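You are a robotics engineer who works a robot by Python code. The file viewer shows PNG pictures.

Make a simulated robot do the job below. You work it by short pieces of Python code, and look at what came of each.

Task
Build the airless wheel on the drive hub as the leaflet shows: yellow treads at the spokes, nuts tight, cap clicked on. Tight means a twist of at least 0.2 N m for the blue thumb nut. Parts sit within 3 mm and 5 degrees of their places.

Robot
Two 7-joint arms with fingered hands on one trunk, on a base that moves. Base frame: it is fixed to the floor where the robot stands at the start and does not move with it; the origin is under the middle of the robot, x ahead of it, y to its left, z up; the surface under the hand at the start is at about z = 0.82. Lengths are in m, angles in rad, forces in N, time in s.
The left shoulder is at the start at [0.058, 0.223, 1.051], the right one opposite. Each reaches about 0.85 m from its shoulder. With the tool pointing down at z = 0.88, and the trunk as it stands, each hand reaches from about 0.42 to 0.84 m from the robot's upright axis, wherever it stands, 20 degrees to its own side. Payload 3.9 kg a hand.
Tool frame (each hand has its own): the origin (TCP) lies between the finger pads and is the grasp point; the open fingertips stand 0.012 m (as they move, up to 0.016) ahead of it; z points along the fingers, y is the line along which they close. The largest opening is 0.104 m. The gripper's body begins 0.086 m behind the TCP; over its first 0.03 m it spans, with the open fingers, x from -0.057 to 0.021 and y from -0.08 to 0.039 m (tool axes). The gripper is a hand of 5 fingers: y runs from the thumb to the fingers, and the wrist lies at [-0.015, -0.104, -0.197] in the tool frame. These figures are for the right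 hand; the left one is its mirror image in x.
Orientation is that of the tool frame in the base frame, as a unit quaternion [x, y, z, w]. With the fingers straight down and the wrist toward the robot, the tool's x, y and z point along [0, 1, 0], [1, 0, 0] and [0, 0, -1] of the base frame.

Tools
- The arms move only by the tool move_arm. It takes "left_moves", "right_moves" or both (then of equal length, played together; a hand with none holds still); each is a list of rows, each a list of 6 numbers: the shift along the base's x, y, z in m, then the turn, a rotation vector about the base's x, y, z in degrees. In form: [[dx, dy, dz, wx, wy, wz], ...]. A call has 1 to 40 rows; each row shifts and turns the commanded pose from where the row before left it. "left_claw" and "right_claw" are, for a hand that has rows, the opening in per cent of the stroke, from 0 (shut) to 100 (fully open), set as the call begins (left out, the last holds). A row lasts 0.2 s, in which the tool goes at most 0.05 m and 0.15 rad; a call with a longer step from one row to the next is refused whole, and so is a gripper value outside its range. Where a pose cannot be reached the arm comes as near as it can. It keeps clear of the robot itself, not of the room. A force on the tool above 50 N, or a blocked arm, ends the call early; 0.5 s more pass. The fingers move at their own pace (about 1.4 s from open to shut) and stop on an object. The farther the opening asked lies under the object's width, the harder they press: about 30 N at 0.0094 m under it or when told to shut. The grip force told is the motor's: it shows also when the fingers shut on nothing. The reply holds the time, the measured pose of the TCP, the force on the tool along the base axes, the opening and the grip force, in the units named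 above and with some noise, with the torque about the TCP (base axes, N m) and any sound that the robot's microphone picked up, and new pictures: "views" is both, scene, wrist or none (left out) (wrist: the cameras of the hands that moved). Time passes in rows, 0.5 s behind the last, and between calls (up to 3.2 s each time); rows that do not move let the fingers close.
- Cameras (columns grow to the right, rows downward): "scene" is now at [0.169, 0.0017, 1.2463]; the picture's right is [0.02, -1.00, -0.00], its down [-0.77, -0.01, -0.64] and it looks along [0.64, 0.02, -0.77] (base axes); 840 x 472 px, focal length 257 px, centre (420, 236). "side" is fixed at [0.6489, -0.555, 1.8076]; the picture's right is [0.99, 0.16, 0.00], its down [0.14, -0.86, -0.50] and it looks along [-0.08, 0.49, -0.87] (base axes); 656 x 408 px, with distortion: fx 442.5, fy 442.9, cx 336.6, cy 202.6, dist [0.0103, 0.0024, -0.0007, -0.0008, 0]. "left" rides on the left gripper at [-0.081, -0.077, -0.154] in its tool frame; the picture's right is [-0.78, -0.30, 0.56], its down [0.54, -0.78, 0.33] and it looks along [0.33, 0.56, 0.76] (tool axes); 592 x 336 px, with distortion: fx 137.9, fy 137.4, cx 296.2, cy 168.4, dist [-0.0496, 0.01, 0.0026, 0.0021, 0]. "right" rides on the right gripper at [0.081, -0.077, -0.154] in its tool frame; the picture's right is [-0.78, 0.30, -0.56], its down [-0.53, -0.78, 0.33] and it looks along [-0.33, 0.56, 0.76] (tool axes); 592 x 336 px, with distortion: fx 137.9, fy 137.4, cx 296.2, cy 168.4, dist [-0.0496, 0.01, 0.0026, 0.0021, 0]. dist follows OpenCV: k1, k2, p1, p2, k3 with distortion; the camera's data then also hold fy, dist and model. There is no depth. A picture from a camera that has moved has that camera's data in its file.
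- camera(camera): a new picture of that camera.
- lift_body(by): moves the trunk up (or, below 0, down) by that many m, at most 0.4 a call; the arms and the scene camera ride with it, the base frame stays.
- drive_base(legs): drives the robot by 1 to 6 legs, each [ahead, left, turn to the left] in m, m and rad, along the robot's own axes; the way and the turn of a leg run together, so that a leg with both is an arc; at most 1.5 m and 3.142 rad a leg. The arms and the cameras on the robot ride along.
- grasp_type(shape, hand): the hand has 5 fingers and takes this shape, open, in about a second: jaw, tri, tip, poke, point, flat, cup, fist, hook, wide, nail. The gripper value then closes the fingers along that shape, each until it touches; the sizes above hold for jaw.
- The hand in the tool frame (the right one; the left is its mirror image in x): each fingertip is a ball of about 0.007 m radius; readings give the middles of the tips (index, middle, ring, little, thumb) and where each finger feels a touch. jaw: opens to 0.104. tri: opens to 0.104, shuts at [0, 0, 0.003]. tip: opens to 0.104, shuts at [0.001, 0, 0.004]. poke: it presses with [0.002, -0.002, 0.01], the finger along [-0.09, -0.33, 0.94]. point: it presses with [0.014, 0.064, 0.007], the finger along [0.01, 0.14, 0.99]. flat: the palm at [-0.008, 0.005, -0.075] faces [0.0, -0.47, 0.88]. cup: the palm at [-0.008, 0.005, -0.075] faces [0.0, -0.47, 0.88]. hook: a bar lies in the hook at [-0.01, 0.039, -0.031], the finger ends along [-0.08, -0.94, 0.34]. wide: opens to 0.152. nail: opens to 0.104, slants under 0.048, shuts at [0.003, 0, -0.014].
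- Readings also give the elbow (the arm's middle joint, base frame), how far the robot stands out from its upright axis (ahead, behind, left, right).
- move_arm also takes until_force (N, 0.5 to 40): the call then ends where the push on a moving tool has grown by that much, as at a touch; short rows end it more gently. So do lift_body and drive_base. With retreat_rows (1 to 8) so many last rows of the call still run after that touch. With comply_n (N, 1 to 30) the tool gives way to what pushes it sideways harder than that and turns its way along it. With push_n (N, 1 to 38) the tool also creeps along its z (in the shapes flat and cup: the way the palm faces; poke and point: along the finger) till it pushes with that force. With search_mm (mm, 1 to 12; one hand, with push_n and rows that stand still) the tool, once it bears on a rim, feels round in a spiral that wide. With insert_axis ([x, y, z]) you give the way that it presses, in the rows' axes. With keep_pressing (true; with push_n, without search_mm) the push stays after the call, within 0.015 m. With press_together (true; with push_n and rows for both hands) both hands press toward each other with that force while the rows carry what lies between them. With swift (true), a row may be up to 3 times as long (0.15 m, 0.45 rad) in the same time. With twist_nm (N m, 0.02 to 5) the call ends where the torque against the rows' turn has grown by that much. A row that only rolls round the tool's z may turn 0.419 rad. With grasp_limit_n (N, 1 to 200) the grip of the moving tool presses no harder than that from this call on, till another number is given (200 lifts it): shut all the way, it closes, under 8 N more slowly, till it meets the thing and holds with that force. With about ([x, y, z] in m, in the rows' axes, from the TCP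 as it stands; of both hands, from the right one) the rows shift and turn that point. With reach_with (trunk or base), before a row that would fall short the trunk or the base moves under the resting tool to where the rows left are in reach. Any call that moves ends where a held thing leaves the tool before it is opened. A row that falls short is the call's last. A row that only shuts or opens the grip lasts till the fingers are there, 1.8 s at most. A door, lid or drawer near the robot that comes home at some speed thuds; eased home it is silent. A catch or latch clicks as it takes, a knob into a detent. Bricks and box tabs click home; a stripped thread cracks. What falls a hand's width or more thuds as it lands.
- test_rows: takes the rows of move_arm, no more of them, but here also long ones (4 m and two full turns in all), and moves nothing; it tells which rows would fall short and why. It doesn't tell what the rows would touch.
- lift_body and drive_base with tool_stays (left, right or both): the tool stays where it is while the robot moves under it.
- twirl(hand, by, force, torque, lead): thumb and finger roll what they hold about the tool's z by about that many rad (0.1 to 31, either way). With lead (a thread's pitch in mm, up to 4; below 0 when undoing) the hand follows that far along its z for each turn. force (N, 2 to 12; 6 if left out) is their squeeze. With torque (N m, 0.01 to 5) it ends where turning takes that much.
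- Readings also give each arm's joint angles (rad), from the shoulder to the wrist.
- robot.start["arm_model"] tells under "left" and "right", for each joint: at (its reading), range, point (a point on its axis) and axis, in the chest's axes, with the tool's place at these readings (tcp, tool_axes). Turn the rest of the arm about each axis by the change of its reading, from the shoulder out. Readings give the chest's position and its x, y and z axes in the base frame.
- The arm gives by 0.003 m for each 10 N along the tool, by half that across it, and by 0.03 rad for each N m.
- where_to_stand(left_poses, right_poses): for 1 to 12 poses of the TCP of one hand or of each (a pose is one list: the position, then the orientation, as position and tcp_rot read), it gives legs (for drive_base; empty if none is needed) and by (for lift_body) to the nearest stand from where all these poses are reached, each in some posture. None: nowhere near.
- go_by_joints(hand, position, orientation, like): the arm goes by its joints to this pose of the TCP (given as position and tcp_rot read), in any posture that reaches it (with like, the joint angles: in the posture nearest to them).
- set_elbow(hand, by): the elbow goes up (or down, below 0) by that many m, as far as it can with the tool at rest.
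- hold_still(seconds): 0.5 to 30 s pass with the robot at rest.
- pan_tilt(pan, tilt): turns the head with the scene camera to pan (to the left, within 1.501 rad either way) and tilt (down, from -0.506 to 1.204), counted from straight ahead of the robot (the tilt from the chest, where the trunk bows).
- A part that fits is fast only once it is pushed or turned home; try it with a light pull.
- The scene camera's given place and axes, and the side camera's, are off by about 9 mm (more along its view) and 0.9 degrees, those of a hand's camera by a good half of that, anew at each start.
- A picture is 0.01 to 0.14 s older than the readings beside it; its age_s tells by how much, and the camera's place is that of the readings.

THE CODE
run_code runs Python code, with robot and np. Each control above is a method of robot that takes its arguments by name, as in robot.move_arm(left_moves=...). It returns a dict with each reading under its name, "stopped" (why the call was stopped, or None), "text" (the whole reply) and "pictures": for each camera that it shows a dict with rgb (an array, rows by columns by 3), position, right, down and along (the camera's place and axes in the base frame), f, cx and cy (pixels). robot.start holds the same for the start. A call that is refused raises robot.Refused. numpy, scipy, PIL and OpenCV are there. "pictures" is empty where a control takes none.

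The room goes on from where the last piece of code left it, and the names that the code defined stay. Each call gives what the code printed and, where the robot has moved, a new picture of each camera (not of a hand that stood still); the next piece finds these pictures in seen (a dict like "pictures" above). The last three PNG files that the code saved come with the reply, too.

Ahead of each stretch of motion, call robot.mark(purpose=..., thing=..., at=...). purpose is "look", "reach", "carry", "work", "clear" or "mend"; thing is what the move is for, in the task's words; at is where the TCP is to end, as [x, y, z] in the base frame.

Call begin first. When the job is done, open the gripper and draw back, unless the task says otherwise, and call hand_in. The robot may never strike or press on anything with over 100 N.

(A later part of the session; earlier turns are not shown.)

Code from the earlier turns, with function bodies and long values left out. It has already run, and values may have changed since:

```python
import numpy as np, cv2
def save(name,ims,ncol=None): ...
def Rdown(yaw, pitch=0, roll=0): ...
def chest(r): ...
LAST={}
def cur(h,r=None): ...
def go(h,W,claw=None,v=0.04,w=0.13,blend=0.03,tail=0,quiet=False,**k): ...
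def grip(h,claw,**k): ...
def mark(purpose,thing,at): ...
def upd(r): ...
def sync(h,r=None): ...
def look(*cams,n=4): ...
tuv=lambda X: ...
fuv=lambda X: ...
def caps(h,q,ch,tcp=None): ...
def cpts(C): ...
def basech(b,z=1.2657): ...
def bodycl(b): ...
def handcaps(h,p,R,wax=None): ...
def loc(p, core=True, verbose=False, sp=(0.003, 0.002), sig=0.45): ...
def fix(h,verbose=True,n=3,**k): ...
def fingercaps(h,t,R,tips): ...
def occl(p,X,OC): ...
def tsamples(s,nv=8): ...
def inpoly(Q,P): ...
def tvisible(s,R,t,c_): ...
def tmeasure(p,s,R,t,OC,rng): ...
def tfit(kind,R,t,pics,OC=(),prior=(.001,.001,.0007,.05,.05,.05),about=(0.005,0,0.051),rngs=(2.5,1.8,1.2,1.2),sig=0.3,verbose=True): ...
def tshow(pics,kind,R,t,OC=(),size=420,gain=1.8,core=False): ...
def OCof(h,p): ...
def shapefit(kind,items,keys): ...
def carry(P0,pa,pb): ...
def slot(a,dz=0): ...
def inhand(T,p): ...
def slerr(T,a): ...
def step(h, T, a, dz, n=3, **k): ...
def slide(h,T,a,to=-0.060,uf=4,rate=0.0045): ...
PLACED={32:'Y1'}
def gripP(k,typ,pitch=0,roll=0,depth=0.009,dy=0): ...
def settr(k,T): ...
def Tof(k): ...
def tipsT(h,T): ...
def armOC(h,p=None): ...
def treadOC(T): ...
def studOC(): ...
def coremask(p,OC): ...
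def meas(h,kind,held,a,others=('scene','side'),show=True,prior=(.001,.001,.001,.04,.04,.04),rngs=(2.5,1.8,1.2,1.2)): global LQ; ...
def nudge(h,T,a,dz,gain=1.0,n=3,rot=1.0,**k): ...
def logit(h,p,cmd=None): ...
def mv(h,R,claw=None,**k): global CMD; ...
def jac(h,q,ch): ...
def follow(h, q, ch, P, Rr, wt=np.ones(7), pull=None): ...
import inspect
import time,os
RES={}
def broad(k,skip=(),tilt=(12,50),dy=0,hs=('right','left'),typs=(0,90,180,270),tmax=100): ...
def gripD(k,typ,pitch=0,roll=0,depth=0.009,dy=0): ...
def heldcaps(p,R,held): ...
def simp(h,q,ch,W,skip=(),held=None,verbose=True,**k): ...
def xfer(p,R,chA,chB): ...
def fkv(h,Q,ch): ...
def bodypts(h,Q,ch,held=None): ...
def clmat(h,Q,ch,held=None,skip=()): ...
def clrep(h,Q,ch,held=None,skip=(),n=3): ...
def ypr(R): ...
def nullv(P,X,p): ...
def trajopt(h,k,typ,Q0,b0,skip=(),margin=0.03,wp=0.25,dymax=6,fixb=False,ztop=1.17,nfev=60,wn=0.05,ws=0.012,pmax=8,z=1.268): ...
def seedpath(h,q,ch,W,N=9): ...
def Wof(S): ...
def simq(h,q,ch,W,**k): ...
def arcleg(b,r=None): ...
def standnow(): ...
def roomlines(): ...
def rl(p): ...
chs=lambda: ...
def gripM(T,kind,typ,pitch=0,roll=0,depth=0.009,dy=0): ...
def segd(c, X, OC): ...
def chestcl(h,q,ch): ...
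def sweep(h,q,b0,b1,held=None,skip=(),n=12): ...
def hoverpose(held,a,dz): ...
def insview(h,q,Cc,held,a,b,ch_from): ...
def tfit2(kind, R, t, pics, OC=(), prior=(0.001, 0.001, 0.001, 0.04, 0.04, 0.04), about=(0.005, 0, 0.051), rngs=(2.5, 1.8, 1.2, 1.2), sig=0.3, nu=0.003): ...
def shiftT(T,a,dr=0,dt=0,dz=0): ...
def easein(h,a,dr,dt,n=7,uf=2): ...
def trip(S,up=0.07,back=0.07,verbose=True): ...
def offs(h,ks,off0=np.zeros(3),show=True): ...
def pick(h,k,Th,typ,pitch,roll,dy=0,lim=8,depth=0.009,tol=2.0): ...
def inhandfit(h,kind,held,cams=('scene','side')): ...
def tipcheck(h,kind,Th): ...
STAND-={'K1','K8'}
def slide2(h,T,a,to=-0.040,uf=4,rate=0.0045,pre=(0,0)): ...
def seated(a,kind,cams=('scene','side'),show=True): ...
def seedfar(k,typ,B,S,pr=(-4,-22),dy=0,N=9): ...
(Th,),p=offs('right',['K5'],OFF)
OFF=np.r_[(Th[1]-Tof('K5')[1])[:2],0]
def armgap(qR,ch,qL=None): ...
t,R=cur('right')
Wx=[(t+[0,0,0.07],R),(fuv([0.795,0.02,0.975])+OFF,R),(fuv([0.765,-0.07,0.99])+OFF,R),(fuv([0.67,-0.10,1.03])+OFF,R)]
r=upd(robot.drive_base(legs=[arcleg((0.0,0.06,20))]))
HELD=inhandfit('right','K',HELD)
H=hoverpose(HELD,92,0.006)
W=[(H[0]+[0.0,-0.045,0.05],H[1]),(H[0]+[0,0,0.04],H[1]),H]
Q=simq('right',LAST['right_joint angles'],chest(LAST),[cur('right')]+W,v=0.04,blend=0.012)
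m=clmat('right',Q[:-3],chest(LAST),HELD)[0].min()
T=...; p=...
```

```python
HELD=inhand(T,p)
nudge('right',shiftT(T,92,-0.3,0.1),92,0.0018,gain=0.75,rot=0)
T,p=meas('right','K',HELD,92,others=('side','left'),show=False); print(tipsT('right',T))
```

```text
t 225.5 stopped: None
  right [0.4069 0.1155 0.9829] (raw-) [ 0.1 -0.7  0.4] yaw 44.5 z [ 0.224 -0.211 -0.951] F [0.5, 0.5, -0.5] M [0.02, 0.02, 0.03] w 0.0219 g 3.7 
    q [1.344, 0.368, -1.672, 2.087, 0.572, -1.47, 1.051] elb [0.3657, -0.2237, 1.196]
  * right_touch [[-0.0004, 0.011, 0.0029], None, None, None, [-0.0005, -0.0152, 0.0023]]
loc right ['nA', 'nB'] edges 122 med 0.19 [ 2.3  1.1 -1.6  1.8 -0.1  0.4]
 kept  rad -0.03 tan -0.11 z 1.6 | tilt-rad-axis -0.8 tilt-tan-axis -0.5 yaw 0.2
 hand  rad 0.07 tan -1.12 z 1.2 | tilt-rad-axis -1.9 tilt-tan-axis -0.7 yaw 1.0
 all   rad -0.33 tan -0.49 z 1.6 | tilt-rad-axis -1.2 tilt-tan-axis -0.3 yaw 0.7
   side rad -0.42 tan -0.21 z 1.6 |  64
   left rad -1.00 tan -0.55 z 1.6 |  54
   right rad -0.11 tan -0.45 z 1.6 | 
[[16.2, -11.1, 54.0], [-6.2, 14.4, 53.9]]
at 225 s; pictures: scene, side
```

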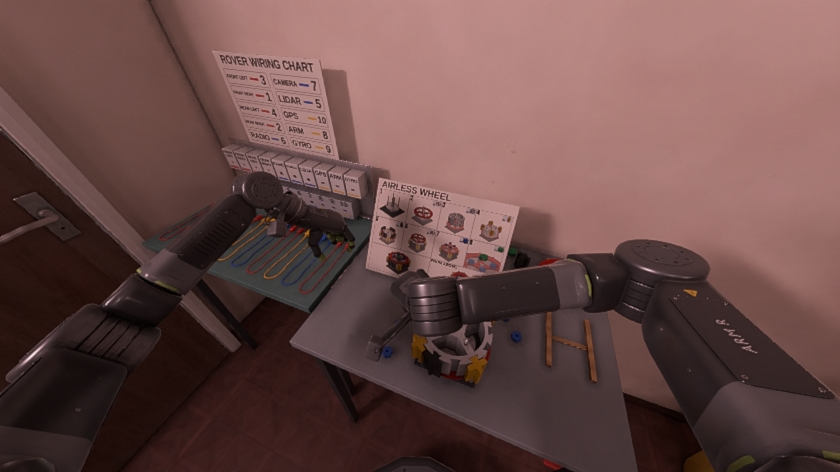

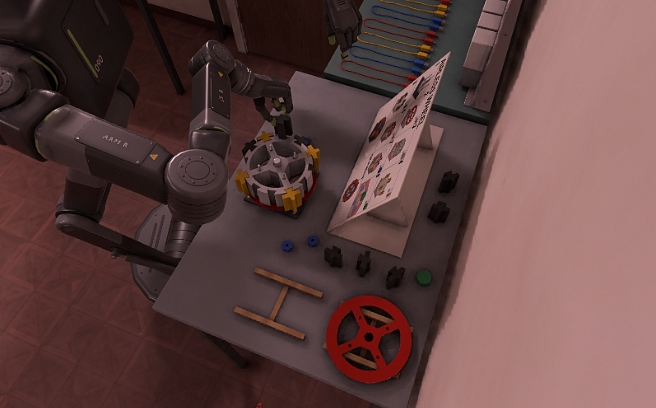

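```python
mark('work','black tread',H[0]-[0,0,0.049])
r=easein('right',92,0.5,0.3,n=8,uf=2.5)
T,p=meas('right','K',HELD,92,others=('side','left')); e=slerr(T,92)[1]*1000; print(tipsT('right',T))
if e[2]<-4.5 and np.abs(e[:2]).max()<1.6:
    r=slide2('right',T,92,-0.043)
    if r['stopped'] is None:
        mark('clear','black tread',cur('right')[0]+[0,0,0.05]); grip('right',35); PLACED[92]='K5'; Ts_=seated(92,'K',('right','side','left'))
```

```text
t 227.6 stopped: None
  right [0.4066 0.1153 0.9767] (raw-) [-0.1 -1.   1.1] yaw 44.4 z [ 0.225 -0.211 -0.951] F [0.0, -1.0, 0.4] M [-0.02, 0.0, -0.01] w 0.0219 g 3.6 
    q [1.332, 0.367, -1.682, 2.082, 0.555, -1.463, 1.054] elb [0.3682, -0.2215, 1.1926]
  * right_touch [[0.0001, 0.0105, 0.0029], None, None, None, [-0.0001, -0.0152, 0.0023]]
loc right ['nA', 'nB'] edges 119 med 0.19 [ 2.   1.  -1.4  1.2  0.1  0.5]
 kept  rad -0.24 tan 0.44 z -5.1 | tilt-rad-axis -0.9 tilt-tan-axis -0.5 yaw 0.2
 hand  rad -0.29 tan -0.47 z -5.4 | tilt-rad-axis -1.8 tilt-tan-axis -0.4 yaw 0.8
 all   rad -0.61 tan -0.18 z -5.1 | tilt-rad-axis -1.5 tilt-tan-axis -0.1 yaw 0.7
   side rad -0.62 tan 0.15 z -5.1 |  60
   left rad -1.22 tan -0.29 z -5.1 | 53
   right rad -0.48 tan -0.19 z -5.1 |
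[[16.1, -11.2, 53.9], [-6.2, 14.4, 54.0]]
t 230.4 stopped: None
  right [0.4076 0.1158 0.939 ] (raw-) [-0.6 -1.1  0.7] yaw 44.4 z [ 0.225 -0.211 -0.951] F [-0.4, 0.0, -1.8] M [-0.01, -0.03, -0.02] w 0.0208 g 3.4 
    q [1.265, 0.358, -1.738, 2.025, 0.463, -1.408, 1.073] elb [0.3583, -0.2202, 1.1711]
  * right_touch [[-0.0005, 0.011, 0.0024], None, None, None, [0.0002, -0.0147, 0.0032]]
t 231.8 stopped: None
  right [0.4075 0.116  0.9393] (raw-) [-0.6 -1.1  0.8] yaw 44.4 z [ 0.225 -0.211 -0.951] F [0.1, -0.2, 0.8] M [-0.01, 0.01, 0.0] w 0.0375 g 0.1 
    q [1.269, 0.358, -1.74, 2.025, 0.464, -1.407, 1.075] elb [0.3607, -0.2217, 1.1741]
  * right_mean force [0.2, -0.2, -0.25]
    tips [[-0.0003, 0.0243, 0.0038], [-0.0075, -0.0036, -0.0475], [-0.0243, -0.0067, -0.0558], [-0.0375, -0.0083, -0.0631], [0.0004, -0.0266, 0.0029]]
seated 92 rad 0.64 tan 0.15 z -60.8 | tilt-rad-axis -0.0 tilt-tan-axis 0.0 yaw 0.1
at 232 s; pictures: scene, right, side, a.png, b.png
```

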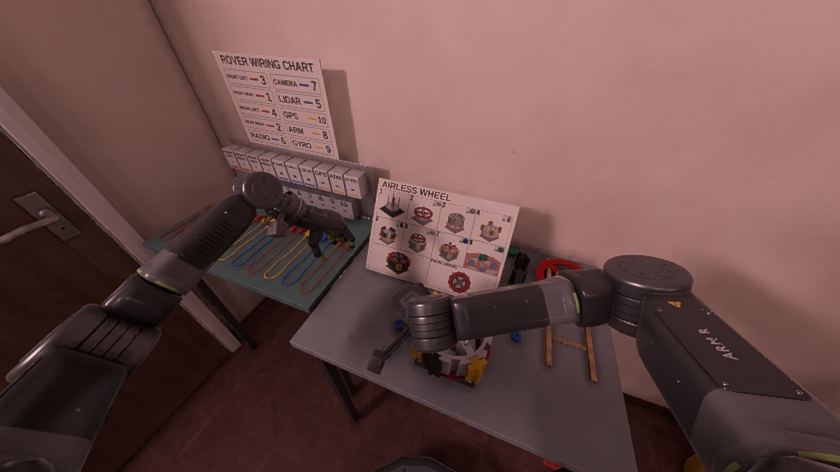

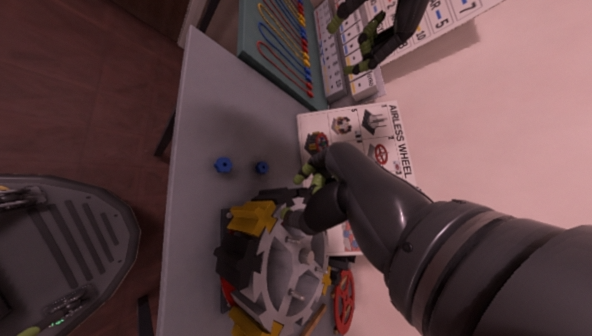

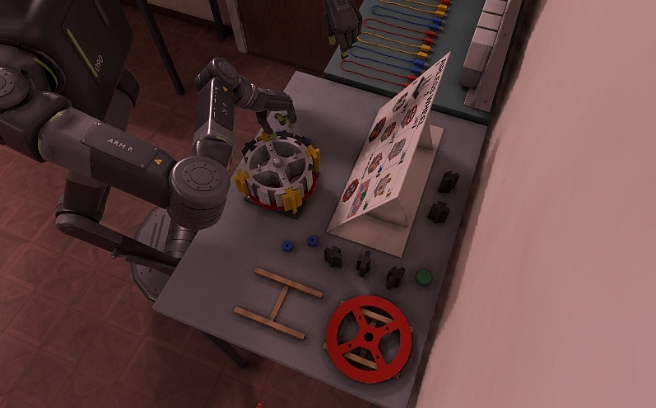

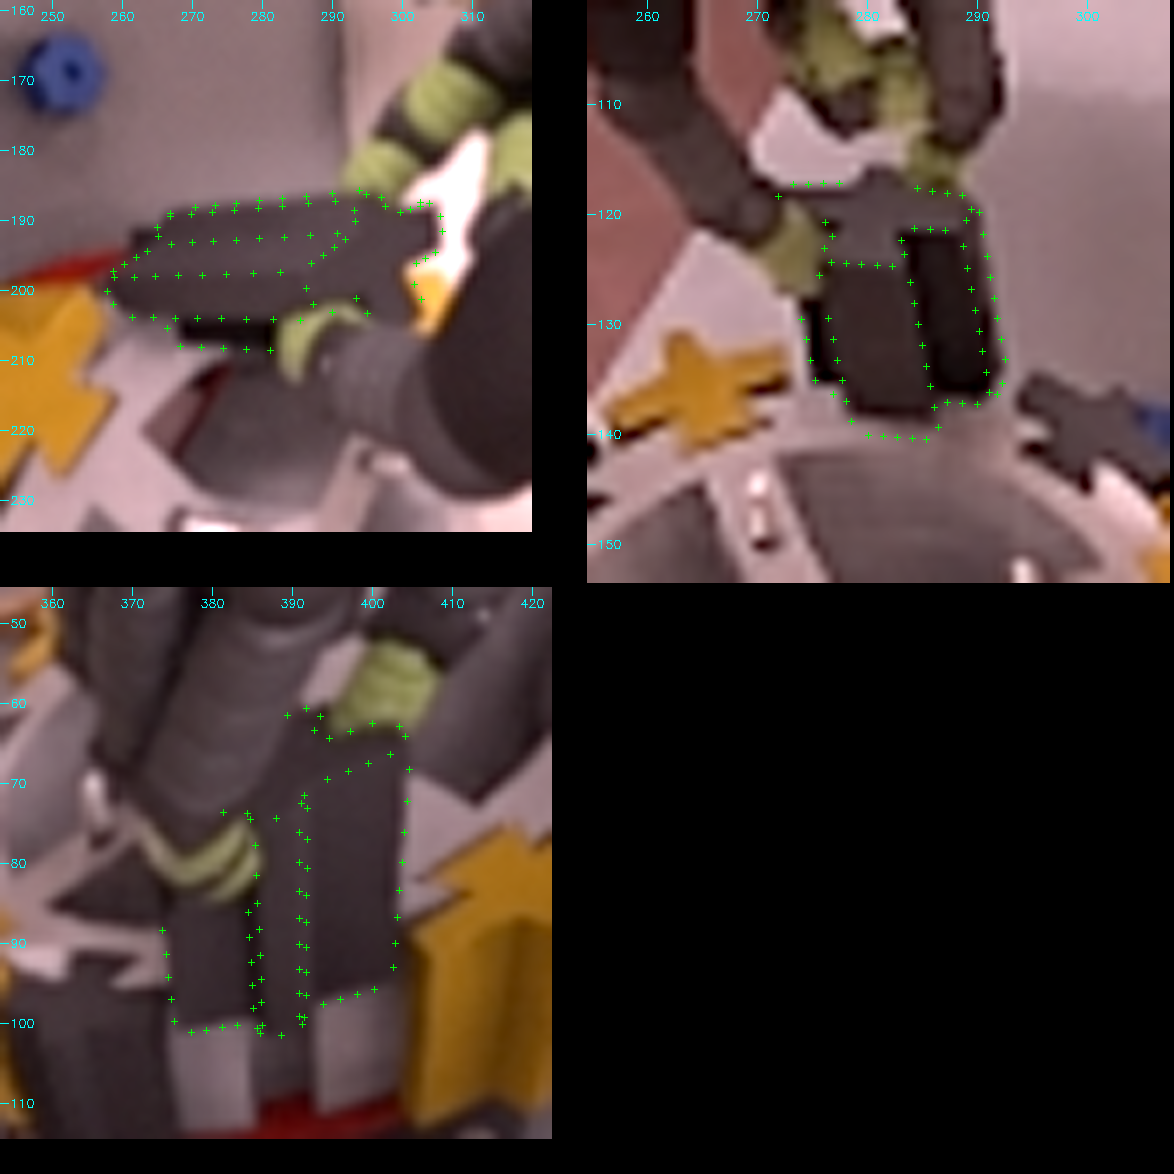

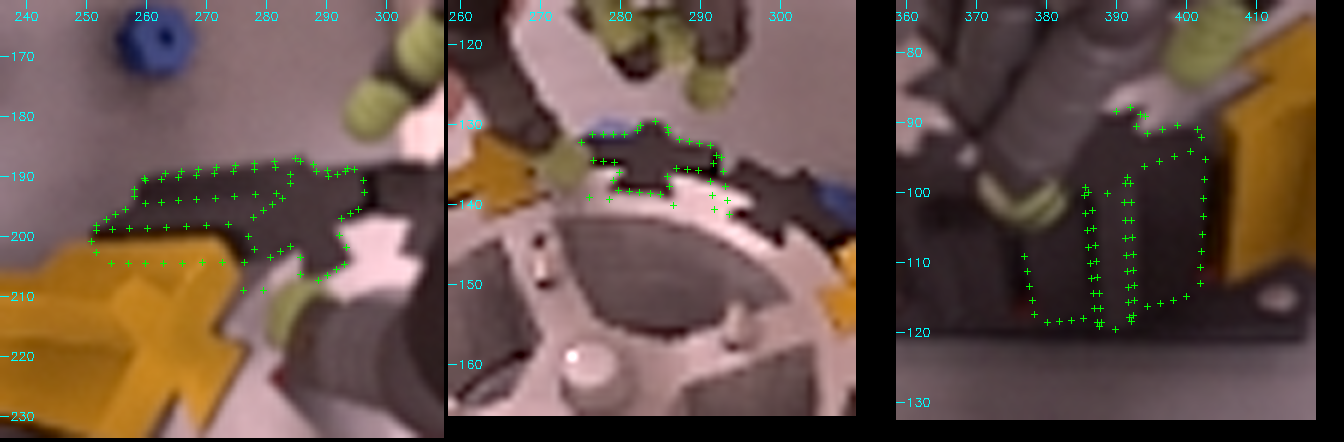

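```python
src=inspect.getsource(trajopt).replace("pmax=8,z=1.268)","pmax=8,z=1.268,vend=None)").replace("[max(0,ztop-p[-1,2])*5]]","[max(0,ztop-p[-1,2])*5,0 if vend is None else max(0,tuv(p[-1])[1]-vend)*5]]")
exec(src); t0=time.time()
def seedside(k,typ,B,pr,dy,N=9,q=(1.3,1.2,-1.8,1.2,2.4,-0.6,-2.0)):
    G=gripD(k,typ,*pr,dy=dy); v=tuv(G[0])[1]; Rm=Rdown(125,-10,-26)
    Wz=[G,(G[0]+[0,0,0.022],G[1]),(fuv([0.795,v-0.05,0.905]),Rm),(fuv([0.795,0.03,0.93]),Rm),(fuv([0.77,-0.07,0.985]),Rdown(110,-4,-24))]
    return seedpath('right',q,basech(B,1.268),Wz,N)
for B in((0.17,0.08,40),(0.14,0.07,60)):
    S=trajopt('right','K6',131,seedside('K6',131,B,(-4,-29),-5),B,pmax=4,dymax=5,nfev=60,ztop=0.98,vend=-0.07); print(time.time()-t0,S['b'],S['cost'],S['cl'],bodycl(S['b']).round(3)); clrep('right',S['Q'],S['ch'],S['held'],S['skip'],4); RES['K6',B]=S
```

```text
7.315708875656128 [ 0.175   0.0518 39.9277] 0.00020499195281647106 0.02601797520251121 [0.039 0.068 0.307 0.165 0.054 0.267]
[0.797 0.169 0.874] ypr [125.  -3. -38.] [ 0.84  0.93 -1.13  1.24  2.03 -0.75 -2.14] [(26, 'strut', 'palm1'), (28, 'wall', 'wrist'), (28, 'strut', 'index'), (31, 'leaf', 'fore')]
[0.797 0.169 0.896] ypr [125.  -4. -38.] [ 0.88  0.96 -1.14  1.3   2.01 -0.77 -2.08] [(27, 'wall', 'wrist'), (27, 'leaf', 'fore'), (31, 'strut', 'palm1'), (32, 'leaf', 'wrist')]
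[0.796 0.143 0.913] ypr [124.  -4. -38.] [ 0.87  1.05 -1.13  1.38  2.02 -0.78 -2.05] [(29, 'wall', 'wrist'), (29, 'strut', 'index'), (30, 'strut', 'palm1'), (34, 'leaf', 'wrist')]
[0.799 0.109 0.928] ypr [123.  -5. -36.] [ 0.87  1.15 -1.13  1.44  2.03 -0.8  -2.02] [(28, 'strut', 'index'), (28, 'wall', 'wrist'), (30, 'strut', 'index2'), (34, 'wall', 'thumb2')]
[0.797 0.073 0.939] ypr [122.  -5. -34.] [ 0.86  1.24 -1.12  1.49  2.05 -0.83 -2.  ] [(29, 'wall', 'wrist'), (36, 'strut', 'index'), (36, 'wall', 'thumb2'), (38, 'strut', 'index2')]
[0.795 0.036 0.949] ypr [121.  -6. -32.] [ 0.85  1.33 -1.12  1.53  2.09 -0.86 -1.99] [(31, 'wall', 'wrist'), (39, 'wall', 'thumb2'), (44, 'wall', 'held'), (46, 'treads', 'held')]
[ 0.793 -0.     0.959] ypr [119.  -6. -30.] [ 0.84  1.41 -1.11  1.56  2.13 -0.89 -1.99] [(31, 'treads', 'held'), (33, 'wall', 'wrist'), (42, 'wall', 'thumb2'), (47, 'wall', 'held')]
[ 0.791 -0.036  0.969] ypr [117.  -6. -28.] [ 0.83  1.5  -1.11  1.58  2.18 -0.91 -1.99] [(36, 'wall', 'wrist'), (37, 'treads', 'held'), (45, 'wall', 'thumb2'), (49, 'wall', 'held')]
[ 0.789 -0.07   0.98 ] ypr [114.  -7. -26.] [ 0.82  1.58 -1.12  1.59  2.23 -0.93 -1.99] [(41, 'wall', 'wrist'), (48, 'wall', 'thumb2'), (52, 'wall', 'held'), (55, 'wall', 'flange')]
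21.44916558265686 [ 0.1452  0.0491 59.2967] 0.0001726955605761887 0.027512095127055915 [0.032 0.056 0.324 0.177 0.065 0.282]
[0.797 0.169 0.874] ypr [126.  -4. -37.] [ 0.6   1.39 -1.16  1.38  2.56 -0.58 -2.44] [(28, 'strut', 'palm1'), (28, 'wall', 'wrist'), (29, 'leaf', 'fore'), (29, 'strut', 'index')]
[0.797 0.169 0.896] ypr [126.  -4. -37.] [ 0.64  1.43 -1.16  1.42  2.53 -0.59 -2.37] [(28, 'wall', 'wrist'), (29, 'leaf', 'fore'), (33, 'strut', 'palm1'), (34, 'strut', 'index')]
[0.799 0.14  0.909] ypr [126.  -6. -36.] [ 0.62  1.52 -1.17  1.48  2.54 -0.59 -2.38] [(29, 'wall', 'wrist'), (29, 'strut', 'index'), (32, 'strut', 'palm1'), (33, 'wall', 'thumb2')]
[0.803 0.107 0.923] ypr [125.  -8. -35.] [ 0.61  1.61 -1.18  1.53  2.55 -0.6  -2.39] [(29, 'strut', 'index'), (29, 'wall', 'wrist'), (30, 'wall', 'thumb2'), (31, 'strut', 'index2')]
[0.803 0.073 0.934] ypr [126. -11. -33.] [ 0.59  1.7  -1.2   1.58  2.57 -0.62 -2.4 ] [(29, 'wall', 'thumb2'), (32, 'wall', 'wrist'), (35, 'wall', 'held'), (38, 'strut', 'index')]
[0.803 0.038 0.945] ypr [126. -13. -31.] [ 0.59  1.78 -1.23  1.61  2.58 -0.64 -2.42] [(29, 'wall', 'thumb2'), (34, 'wall', 'held'), (35, 'wall', 'wrist'), (40, 'wall', 'thumb')]
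[0.803 0.002 0.956] ypr [126. -15. -30.] [ 0.59  1.86 -1.26  1.64  2.6  -0.66 -2.45] [(29, 'wall', 'thumb2'), (33, 'wall', 'held'), (38, 'wall', 'wrist'), (39, 'treads', 'held')]
[ 0.803 -0.034  0.968] ypr [125. -18. -28.] [ 0.59  1.94 -1.3   1.65  2.61 -0.68 -2.47] [(30, 'wall', 'thumb2'), (33, 'wall', 'held'), (42, 'wall', 'thumb'), (42, 'wall', 'wrist')]
[ 0.802 -0.07   0.98 ] ypr [125. -20. -26.] [ 0.59  2.02 -1.34  1.67  2.62 -0.7  -2.5 ] [(31, 'wall', 'thumb2'), (33, 'wall', 'held'), (44, 'wall', 'thumb'), (48, 'wall', 'wrist')]
at 232 s; pictures: none, as the robot has not moved
```

```python
fix('right',verbose=False); ch0=chest(LAST); t,R=cur('right'); S=RES['K6',(0.17,0.08,40)]
B6=(0.165,0.06,43); chB=basech(B6,1.268); G=gripD('K6',131,-3.5,-34,depth=0.0105,dy=-4.5); print(ypr(G[1]))
W6=[(fuv([0.775,-0.05,0.98]),Rdown(117,-5,-28)),(fuv([0.795,0.05,0.945]),Rdown(121,-5,-33)),(fuv([0.797,0.125,0.92]),G[1]),(G[0]+[0,0,0.032],G[1]),(G[0]+[0,0,0.022],G[1]),G]
Cw=(fuv([0.69,-0.11,1.01]),Rdown(112,-4,-24)); C0=xfer(*Cw,chB,ch0); print(C0[0],ypr(C0[1])); Wc=[(t+[0,0,0.045],R),C0]
Q=simq('right',LAST['right_joint angles'],ch0,[(t,R)]+Wc,v=0.045,w=0.14,blend=0.015); print(clmat('right',Q[2:],ch0)[0].min(),'sweep',sweep('right',Q[-1],standnow(),B6,S['held']),sweep('left',LAST['left_joint angles'],standnow(),B6))
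Q2=simq('right',Q[-1],chB,[Cw]+W6,v=0.03,blend=0.01); clrep('right',Q2,chB,S['held'],('K6',))
```

```text
[122.6469  -3.5    -34.    ]
[ 0.3417 -0.388   1.0118] [ 89.2798  -4.0759 -23.8803]
0.024053916708708052 sweep [0.1   0.042] [0.157 0.042]
[ 0.69 -0.11  1.01] ypr [112.  -4. -24.] [ 1.63  2.   -1.82  1.94  2.11 -1.04 -1.85] [(100, 'treads', 'held'), (102, 'leaf', 'index'), (103, 'leaf', 'curl')]
[ 0.699 -0.104  1.007] ypr [113.  -4. -24.] [ 1.64  1.96 -1.84  1.91  2.12 -1.03 -1.87] [(95, 'leaf', 'index'), (95, 'treads', 'held'), (97, 'leaf', 'index2')]
[ 0.717 -0.091  1.001] ypr [114.  -4. -25.] [ 1.65  1.89 -1.87  1.85  2.14 -1.01 -1.9 ] [(82, 'leaf', 'index'), (83, 'treads', 'held'), (84, 'leaf', 'index2')]
[ 0.739 -0.075  0.993] ypr [115.  -5. -26.] [ 1.66  1.81 -1.91  1.77  2.17 -0.98 -1.96] [(64, 'treads', 'held'), (69, 'leaf', 'index'), (71, 'leaf', 'index2')]
[ 0.761 -0.06   0.985] ypr [116.  -5. -27.] [ 1.67  1.72 -1.95  1.68  2.22 -0.95 -2.02] [(51, 'treads', 'held'), (64, 'leaf', 'index'), (65, 'wall', 'wrist')]
[ 0.777 -0.039  0.976] ypr [117.  -5. -29.] [ 1.67  1.64 -1.99  1.62  2.28 -0.9  -2.08] [(42, 'treads', 'held'), (50, 'wall', 'wrist'), (58, 'wall', 'thumb2')]
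[ 0.782 -0.013  0.967] ypr [118.  -5. -30.] [ 1.65  1.56 -2.02  1.6   2.32 -0.84 -2.12] [(33, 'treads', 'held'), (45, 'wall', 'wrist'), (53, 'wall', 'thumb2')]
[0.788 0.014 0.958] ypr [120.  -5. -31.] [ 1.63  1.49 -2.04  1.57  2.37 -0.77 -2.16] [(34, 'treads', 'held'), (41, 'wall', 'wrist'), (47, 'wall', 'thumb2')]
[0.793 0.04  0.948] ypr [121.  -5. -33.] [ 1.6   1.41 -2.05  1.53  2.43 -0.72 -2.21] [(37, 'wall', 'wrist'), (41, 'wall', 'thumb2'), (47, 'wall', 'held')]
[0.795 0.067 0.939] ypr [121.  -5. -33.] [ 1.56  1.34 -2.04  1.5   2.48 -0.68 -2.24] [(34, 'wall', 'wrist'), (38, 'wall', 'thumb2'), (39, 'strut', 'index')]
[0.796 0.094 0.93 ] ypr [122.  -4. -34.] [ 1.53  1.26 -2.03  1.46  2.53 -0.65 -2.27] [(28, 'strut', 'index'), (30, 'strut', 'index2'), (32, 'wall', 'wrist')]
[0.797 0.121 0.921] ypr [123.  -4. -34.] [ 1.49  1.19 -2.02  1.41  2.57 -0.62 -2.29] [(29, 'strut', 'index'), (29, 'wall', 'wrist'), (31, 'strut', 'index2')]
[0.797 0.147 0.912] ypr [123.  -4. -34.] [ 1.46  1.11 -2.01  1.36  2.6  -0.59 -2.29] [(29, 'wall', 'wrist'), (33, 'strut', 'index'), (34, 'strut', 'palm1')]
[0.797 0.169 0.899] ypr [123.  -4. -34.] [ 1.42  1.04 -1.99  1.31  2.62 -0.57 -2.3 ] [(27, 'leaf', 'fore'), (29, 'wall', 'wrist'), (36, 'wall', 'thumb2')]
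[0.797 0.17  0.881] ypr [123.  -4. -34.] [ 1.36  1.02 -1.97  1.27  2.65 -0.56 -2.35] [(24, 'leaf', 'fore'), (30, 'wall', 'wrist'), (33, 'strut', 'palm1')]
[0.797 0.17  0.872] ypr [123.  -3. -34.] [ 1.33  1.01 -1.95  1.25  2.67 -0.56 -2.37] [(23, 'leaf', 'fore'), (30, 'wall', 'wrist'), (31, 'strut', 'palm1')]
at 232 s; pictures: none, as the robot has not moved
```

```python
mark('clear','black tread',C0[0]); go('right',Wc,v=0.045,w=0.14,blend=0.015)
mark('reach','black tread',G[0])
r=upd(robot.drive_base(legs=[arcleg(B6)])); print(r['stopped'],r['t'],standnow()); sync('right')
(T4,T3),p=offs('right',['K4','K3'],np.array([-0.003,-0.002,0]))
OFF=np.r_[((T4[1]-Tof('K4')[1]+T3[1]-Tof('K3')[1])/2)[:2],0]; Wi=[(p_+OFF,R) for p_,R in W6]
Q2=simq('right',LAST['right_joint angles'],chest(LAST),[cur('right')]+Wi,v=0.03,blend=0.01); m=clmat('right',Q2,chs(),None,('K6',))[0].min(); print(m)
if m>0.018 and np.abs(OFF).max()<0.007:
    go('right',Wi[:-1],claw=45,v=0.028,blend=0.01)
    clrep('right',[LAST['right_joint angles']],chs(),None,('K6',),4)
    (Th,),p=offs('right',['K6'],OFF); print(tipsT('right',Th))
```

```text
t 236.1 stopped: None
  right [ 0.3379 -0.3876  1.011 ] (raw-) [-0.3 -0.8  1.4] yaw 89.0 z [ 0.402 -0.074 -0.913] F [-1.0, -0.1, -0.5] M [-0.02, -0.02, -0.02] w 0.0384 g 0.0 
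    q [1.621, 2.012, -1.801, 1.958, 2.108, -1.047, -1.84] elb [-0.0286, -0.4846, 1.2588]
    err mm [-3.8563  0.3214 -0.7633] deg [-0.13  0.1  -0.27] rows 15
None 238.1 [ 0.1717  0.0627 43.1959]
tfit ['right87'] med 0.14 [ 0.723  -0.1912  0.82  ] yaw -42.19 tilt [-0. -0.] d [ 0.6 -0.4 -0. ] [ 0.  -0.   0.1]
K4 off [-2.4 -2.4 -0. ]
tfit ['right82'] med 0.16 [ 0.6478 -0.1709  0.82  ] yaw -11.39 tilt [-0. -0.] d [ 0.1 -1.4 -0. ] [ 0.  -0.   0.5]
K3 off [-2.9 -3.4 -0. ]
0.024143014178168956
t 242.2 stopped: None
  right [ 0.8104 -0.0127  0.894 ] (raw-) [ 0.9 -0.4  1.4] yaw 122.6 z [ 0.504  0.259 -0.824] F [0.8, -0.3, 0.2] M [-0.02, -0.02, 0.01] w 0.0468 g 0.1 
    q [1.333, 1.089, -1.859, 1.361, 2.478, -0.567, -2.213] elb [0.5805, -0.327, 1.2256]
    err mm [-1.9861 -1.5048 -0.3813] deg [-0.   -0.38 -0.04] rows 15
[0.795 0.166 0.896] ypr [122.  -4. -34.] [ 1.33  1.09 -1.86  1.36  2.48 -0.57 -2.21] [(25, 'leaf', 'fore'), (31, 'wall', 'wrist'), (33, 'strut', 'palm1'), (34, 'leaf', 'wrist')]
tfit ['right62'] med 0.17 [ 0.8185 -0.006   0.82  ] yaw -101.67 tilt [-0. -0.] d [ 0.3 -0.3 -0. ] [ 0.  -0.   0.2]
K6 off [-2.4 -3.1 -0. ]
[[-15.5, -25.9, 69.0], [29.3, 16.4, 74.5]]
at 242 s; pictures: scene, right, left, side, a.png
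```

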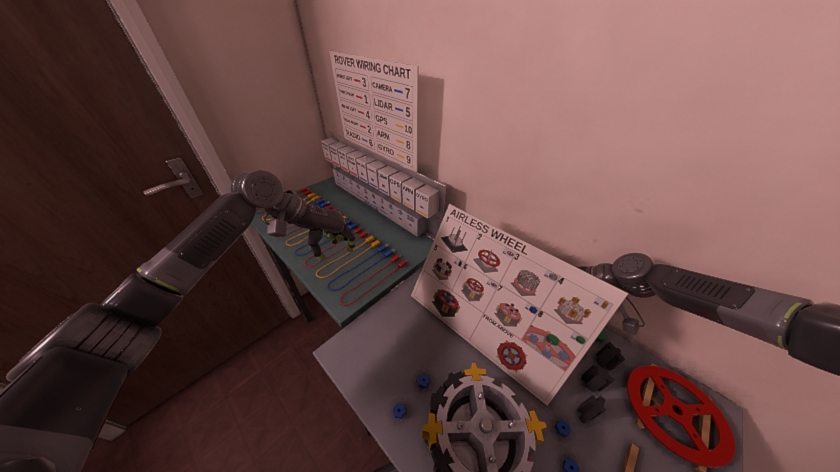

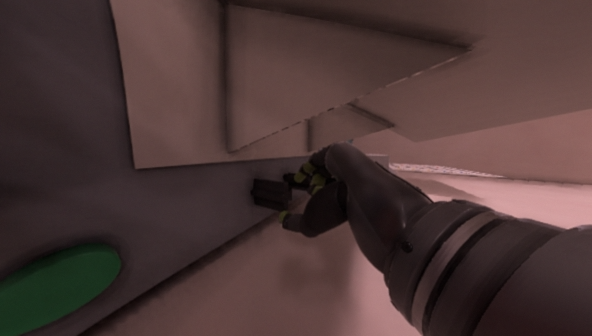

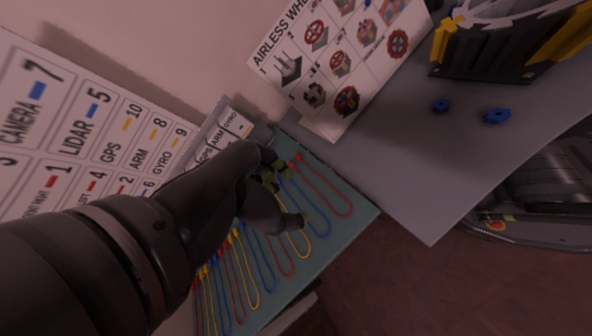

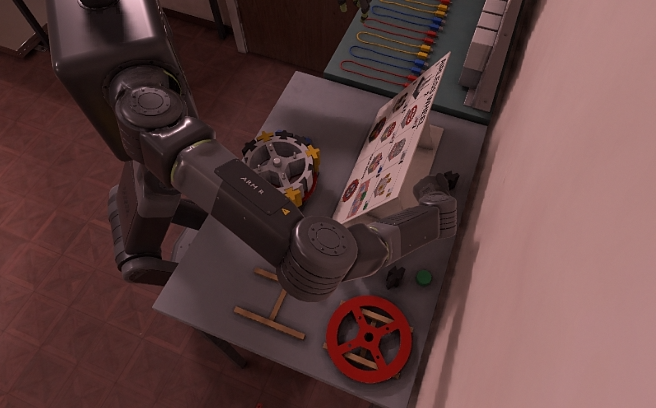

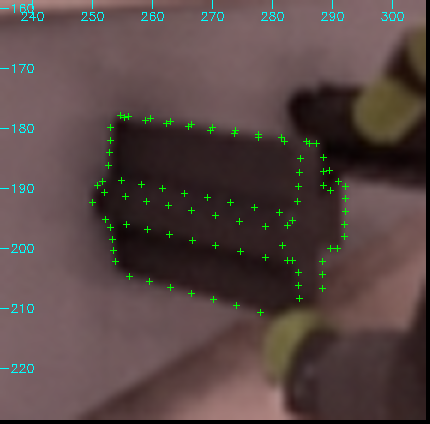

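```python
OFF=np.r_[(Th[1]-Tof('K6')[1])[:2],0]
G=gripM(Th,'K',131,-2.5,-33,depth=0.011,dy=-3.5); Q=simq('right',LAST['right_joint angles'],chest(LAST),[cur('right'),G],v=0.008,w=0.04); m=clrep('right',Q[-1:],chs(),None,('K6',),4)
if m>0.015: HELD,T2=pick('right','K6',Th,131,-2.5,-33,dy=-3.5,depth=0.011)
```

```text
[0.797 0.17  0.872] ypr [124.  -3. -33.] [ 1.25  1.03 -1.81  1.24  2.55 -0.63 -2.31] [(22, 'wall', 'wrist'), (28, 'leaf', 'fore'), (33, 'strut', 'palm1'), (33, 'wall', 'flange')]
t 243.7 stopped: None
  right [ 0.8129 -0.0093  0.8741] (raw-) [0.1 0.1 0.7] yaw 123.9 z [ 0.471  0.275 -0.838] F [0.4, 0.3, 0.9] M [-0.04, 0.01, -0.03] w 0.0468 g 0.1 
    q [1.229, 1.044, -1.756, 1.264, 2.494, -0.637, -2.264] elb [0.5835, -0.3131, 1.2038]
    err mm [0.1537 2.2942 2.2333] deg [0.14 0.09 0.06] rows 5
tfit ['right59'] med 0.17 [ 0.8184 -0.0054  0.82  ] yaw -102.04 tilt [-0. -0.] d [-0.1  0.6 -0. ] [ 0.   0.  -0.4]
[[-18.2, -24.7, 49.8], [25.4, 19.0, 53.9]] err [-2.1 -0.3  2.8]
at 244 s; pictures: scene, right, side, a.png
```

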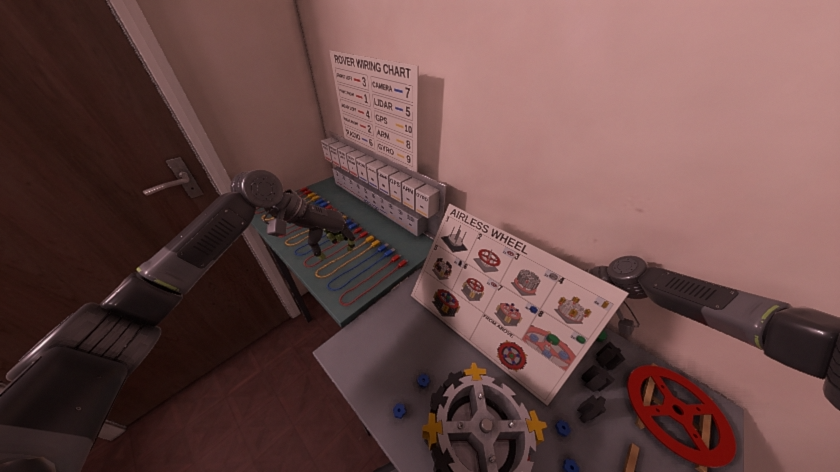

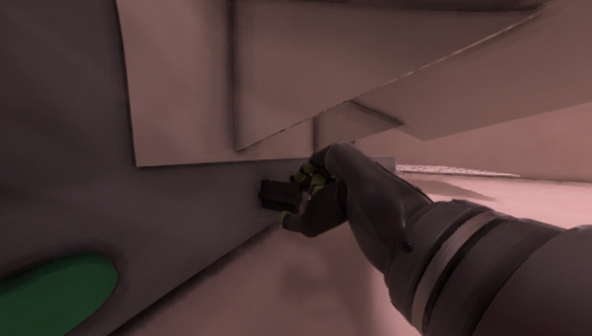

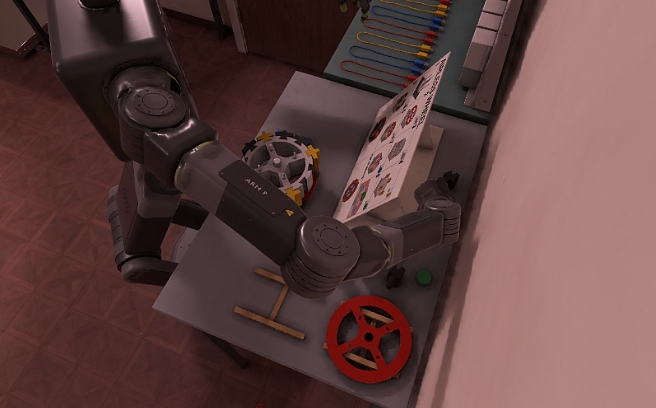

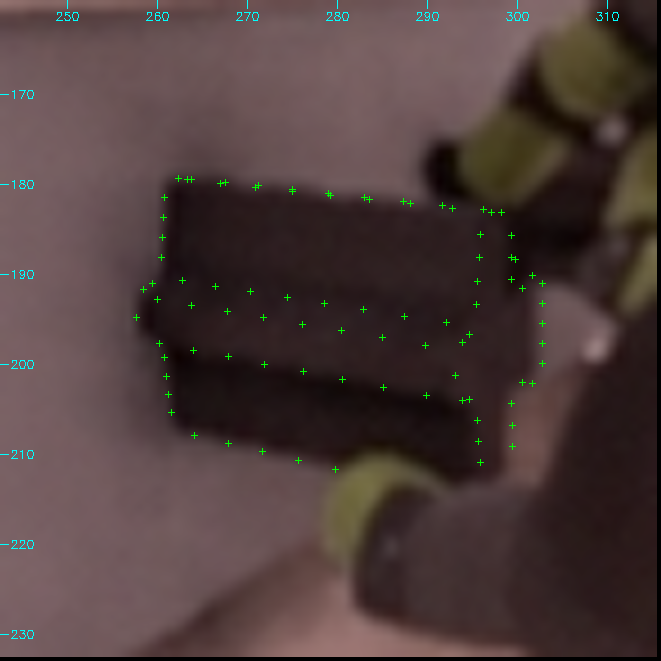

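```python
def closefix(h,kind,T,d,lim=8,n=6):
    d=T[0]@(np.array(d)/1000); r=mv(h,[np.r_[d,0,0,0]]+[[0]*6]*n,claw=0,grasp_limit_n=lim); print(r[h+'_fingertips'])
    p=look(h,n=4); OC=OCof(h,p); T2=tfit(kind,*T,[p],OC,prior=(.002,.002,.0003,.01,.01,.1)); print(tipsT(h,T2)); save('a.png',tshow([p],kind,*T2,OC,600,core=True)); return inhand(T2,p),T2
HELD,T2=closefix('right','K',T2,(1.4,0.5,-2.3))
```

```text
t 245.5 stopped: None
  right [ 0.8128 -0.0115  0.8713] (raw-) [ 0.8 -0.2  0.6] yaw 123.9 z [ 0.472  0.274 -0.838] F [0.1, 0.1, 0.4] M [-0.05, 0.0, -0.01] w 0.0228 g 6.3 
    q [1.223, 1.045, -1.752, 1.262, 2.498, -0.637, -2.271] elb [0.5855, -0.3128, 1.2001]
  * right_mean force [0.34, 0.32, 0.03]
  * right_touch [[0.0009, 0.0154, 0.0045], None, None, None, [0.0016, -0.0116, 0.0012]]
[[0.0012, 0.0181, 0.0039], [-0.0085, -0.0039, -0.0509], [-0.0248, -0.0072, -0.0584], [-0.036, -0.0069, -0.0635], [0.001, -0.0163, 0.0027]]
tfit ['right52'] med 0.16 [ 0.8165 -0.0073  0.8199] yaw -101.16 tilt [0.06 0.06] d [-1.7 -1.8 -0.1] [-0.1  0.1  0.9]
[[-8.6, -14.7, 46.8], [16.0, 9.2, 49.3]]
at 245 s; pictures: scene, right, side, a.png
```

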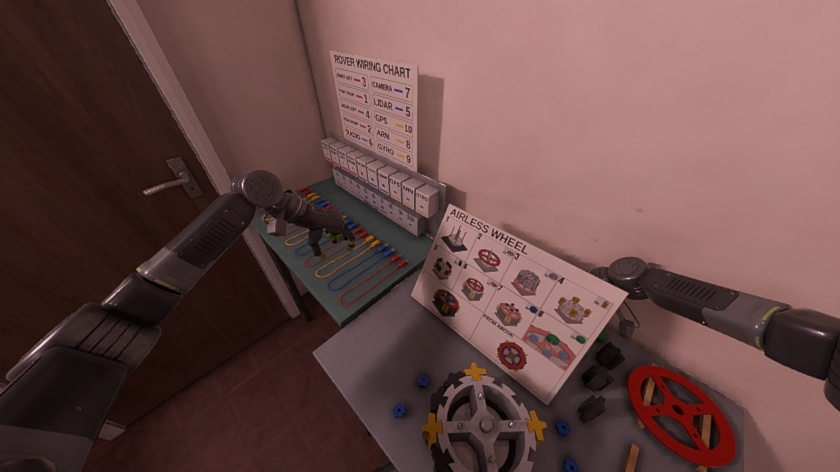

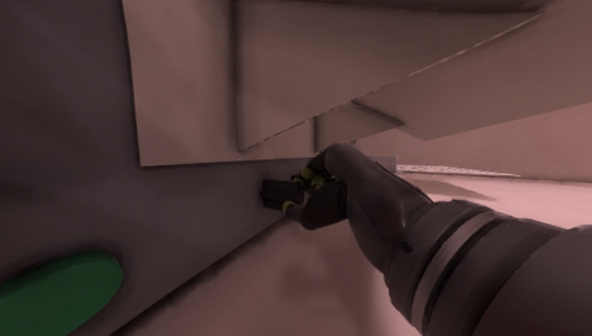

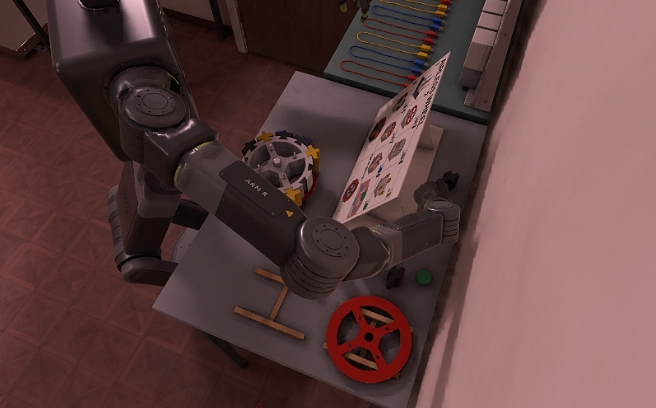

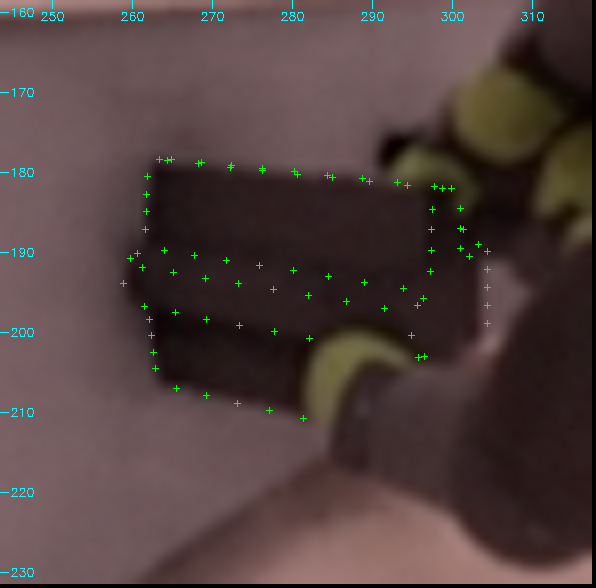

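```python
t,R=cur('right'); Wx=[(t+[0,0,0.028],R)]+[(p_+OFF+[0,0,0.004],R_) for p_,R_ in W6[2::-1]]+[(fuv([0.68,-0.10,1.03])+OFF,Rdown(110,-4,-26))]
Q=simq('right',LAST['right_joint angles'],chest(LAST),[cur('right')]+Wx,v=0.03,blend=0.01); m=clmat('right',Q,chs(),HELD,('K6',))[0].min(); print(m)
for b in((-0.04,0.04,25),(-0.06,0.0,30),(-0.08,0.05,25),(-0.08,0.0,40),(-0.1,0.08,30),(-0.06,0.08,15)):
    Qi,d=insview('right',Q[-1],Wx[-1],HELD,182,b,chest(LAST)); print(d,sweep('right',Q[-1],standnow(),b,HELD,('K6',)),armgap(Qi[-1],basech(b,1.268)))
H=hoverpose(HELD,182,0.007); mark('carry','black tread',H[0])
if m>0.016:
    r=go('right',Wx,v=0.03,blend=0.01); STAND.discard('K6'); print(r['right_touch'])
```

```text
0.020553690552580862
{'b': (-0.04, 0.04, 25), 'q': array([ 1.21,  0.53, -1.7 ,  2.4 ,  0.36, -1.84,  0.95]), 'err': np.float64(0.0), 'scene': np.int64(0), 'side': np.int64(8), 'chest': 0.049, 'cl': np.float64(0.045)} [0.095 0.035] 0.263
{'b': (-0.06, 0.0, 30), 'q': array([ 1.22,  0.53, -1.66,  2.31,  0.39, -1.83,  0.95]), 'err': np.float64(0.0), 'scene': np.int64(0), 'side': np.int64(8), 'chest': 0.071, 'cl': np.float64(0.051)} [0.095 0.035] 0.25
{'b': (-0.08, 0.05, 25), 'q': array([ 1.21,  0.65, -1.65,  2.36,  0.36, -1.7 ,  0.84]), 'err': np.float64(0.0), 'scene': np.int64(1), 'side': np.int64(8), 'chest': 0.076, 'cl': np.float64(0.051)} [0.095 0.035] 0.265
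{'b': (-0.08, 0.0, 40), 'q': array([ 1.21,  0.73, -1.65,  2.39,  0.39, -1.85,  1.02]), 'err': np.float64(0.0), 'scene': np.int64(0), 'side': np.int64(8), 'chest': 0.075, 'cl': np.float64(0.042)} [0.095 0.035] 0.319
{'b': (-0.1, 0.08, 30), 'q': array([ 1.18,  0.88, -1.64,  2.45,  0.34, -1.64,  0.84]), 'err': np.float64(0.0), 'scene': np.int64(2), 'side': np.int64(8), 'chest': 0.078, 'cl': np.float64(0.044)} [0.095 0.035] 0.329
{'b': (-0.06, 0.08, 15), 'q': array([ 1.2 ,  0.57, -1.66,  2.36,  0.35, -1.65,  0.76]), 'err': np.float64(0.0), 'scene': np.int64(1), 'side': np.int64(8), 'chest': 0.06, 'cl': np.float64(0.052)} [0.095 0.035] 0.239
t 249.5 stopped: None
  right [ 0.6393 -0.2499  1.0295] (raw-) [ 0.8 -0.4  1.4] yaw 110.1 z [ 0.431  0.088 -0.898] F [0.1, -0.1, -0.7] M [-0.02, 0.02, 0.03] w 0.0197 g 8.2 
    q [1.363, 2.054, -1.604, 2.044, 2.206, -0.927, -1.859] elb [0.3365, -0.487, 1.296]
  * right_touch [[-0.0005, 0.0161, 0.0037], None, None, None, [0.002, -0.012, 0.0019]]
    err mm [-0.1623 -0.8329 -0.5484] deg [-0.24  0.16  0.12] rows 15
[[-0.0005, 0.0161, 0.0037], None, None, None, [0.002, -0.012, 0.0019]]
at 250 s; pictures: scene, right, side
```

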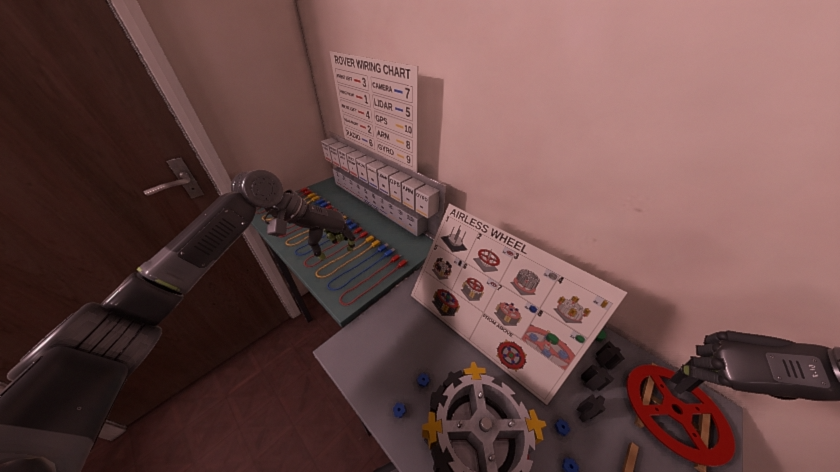

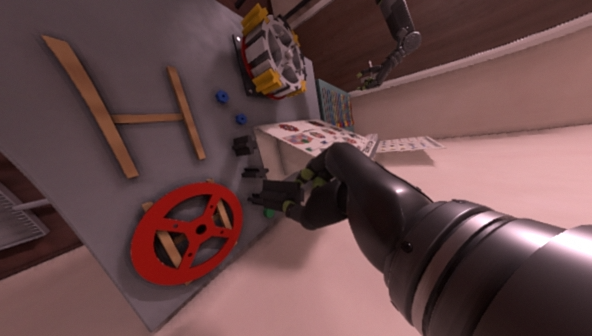

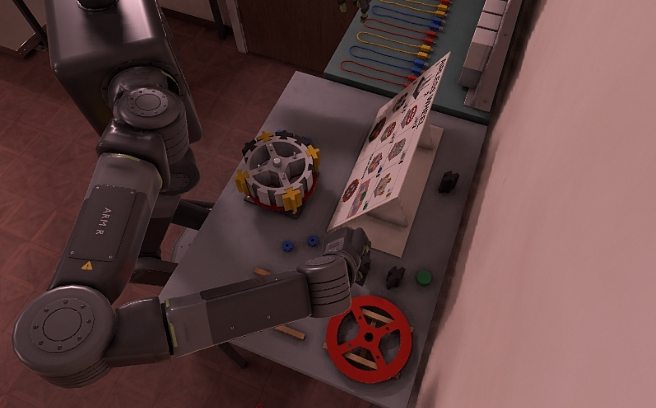

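```python
r=upd(robot.drive_base(legs=[arcleg((-0.10,0.03,22))])); print(r['stopped'],r['t'],standnow(),r['right_gripper_width'],r['right_grip_force'])
HELD=inhandfit('right','K',HELD); H=hoverpose(HELD,182,0.006)
W=[(H[0]+[-0.003,-0.01,0.04],H[1]),H]
Q=simq('right',LAST['right_joint angles'],chest(LAST),[cur('right')]+W,v=0.04,blend=0.012); m=clmat('right',Q[:-3],chest(LAST),HELD)[0].min(); print(m,armgap(Q[-1],chest(LAST)),Q[-1])
if m>0.005:
    mark('carry','black tread',H[0]); go('right',W,v=0.04,blend=0.012)
    T,p=meas('right','K',HELD,182,others=('scene','side','left')); print(tipsT('right',T))
```

```text
None 251.9 [-0.0981  0.0256 21.8819] 0.0196 8.2
loc right [] edges 204 med 0.71 [ 0.2 -0.4 -0.   2.5 -0.1 -0.3]
tfit2 ['right42', 'scene34', 'side70'] med 0.16 d [0.6 0.  0.2] [-1.1 -1.5 -1.5] shift [ 0.3  0.7 -0.8  1.3  0.5 -0.3]
[[-8.1, -14.4, 47.4], [16.0, 11.3, 48.9]]
0.031129933403182028 0.221 [ 1.137   0.5948 -1.5172  2.2323  0.371  -1.5987  0.6874]
t 253.6 stopped: None
  right [ 0.2845 -0.1784  1.0267] (raw-) [ 0.1 -0.3  1.1] yaw 69.5 z [ 0.43  -0.214 -0.877] F [0.0, 0.5, -0.8] M [0.0, -0.03, -0.05] w 0.0195 g 8.0 
    q [1.138, 1.62, -1.395, 2.512, 0.923, -0.764, -0.096] elb [0.0136, -0.4927, 1.2666]
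  * right_touch [[-0.0002, 0.0154, 0.0047], None, None, None, [0.0009, -0.0123, 0.0021]]
  * right hand out of reach, approached as far as the arm can row 6 (row 6: joint 4 at its end (1 is at the shoulder); short by 0.01 m and 0.017 rad)
    err mm [ -39.1166 -201.7296   43.1214] deg [ 0.06  3.55 20.29] rows 13
loc right ['p2C'] edges 156 med 0.34 [ 2.   0.1  0.6  1.9  1.1 -0.3]
 kept  rad 48.90 tan 196.89 z 50.3 | tilt-rad-axis -0.3 tilt-tan-axis -3.6 yaw 20.4
 hand  rad 48.97 tan 197.33 z 49.5 | tilt-rad-axis 0.4 tilt-tan-axis -3.2 yaw 21.2
 all   rad 47.89 tan 197.13 z 48.4 | tilt-rad-axis 0.3 tilt-tan-axis -3.1 yaw 21.0
   scene rad 48.18 tan 196.83 z 48.4  51
   side rad 47.67 tan 196.90 z 48.4  69
   left rad 47.89 tan 197.13 z 48.4  0
   right rad 47.90 tan 197.28 z 48.4 
[[-6.2, -13.0, 49.2], [16.8, 11.1, 50.8]]
at 254 s; pictures: scene, right, left, side
```

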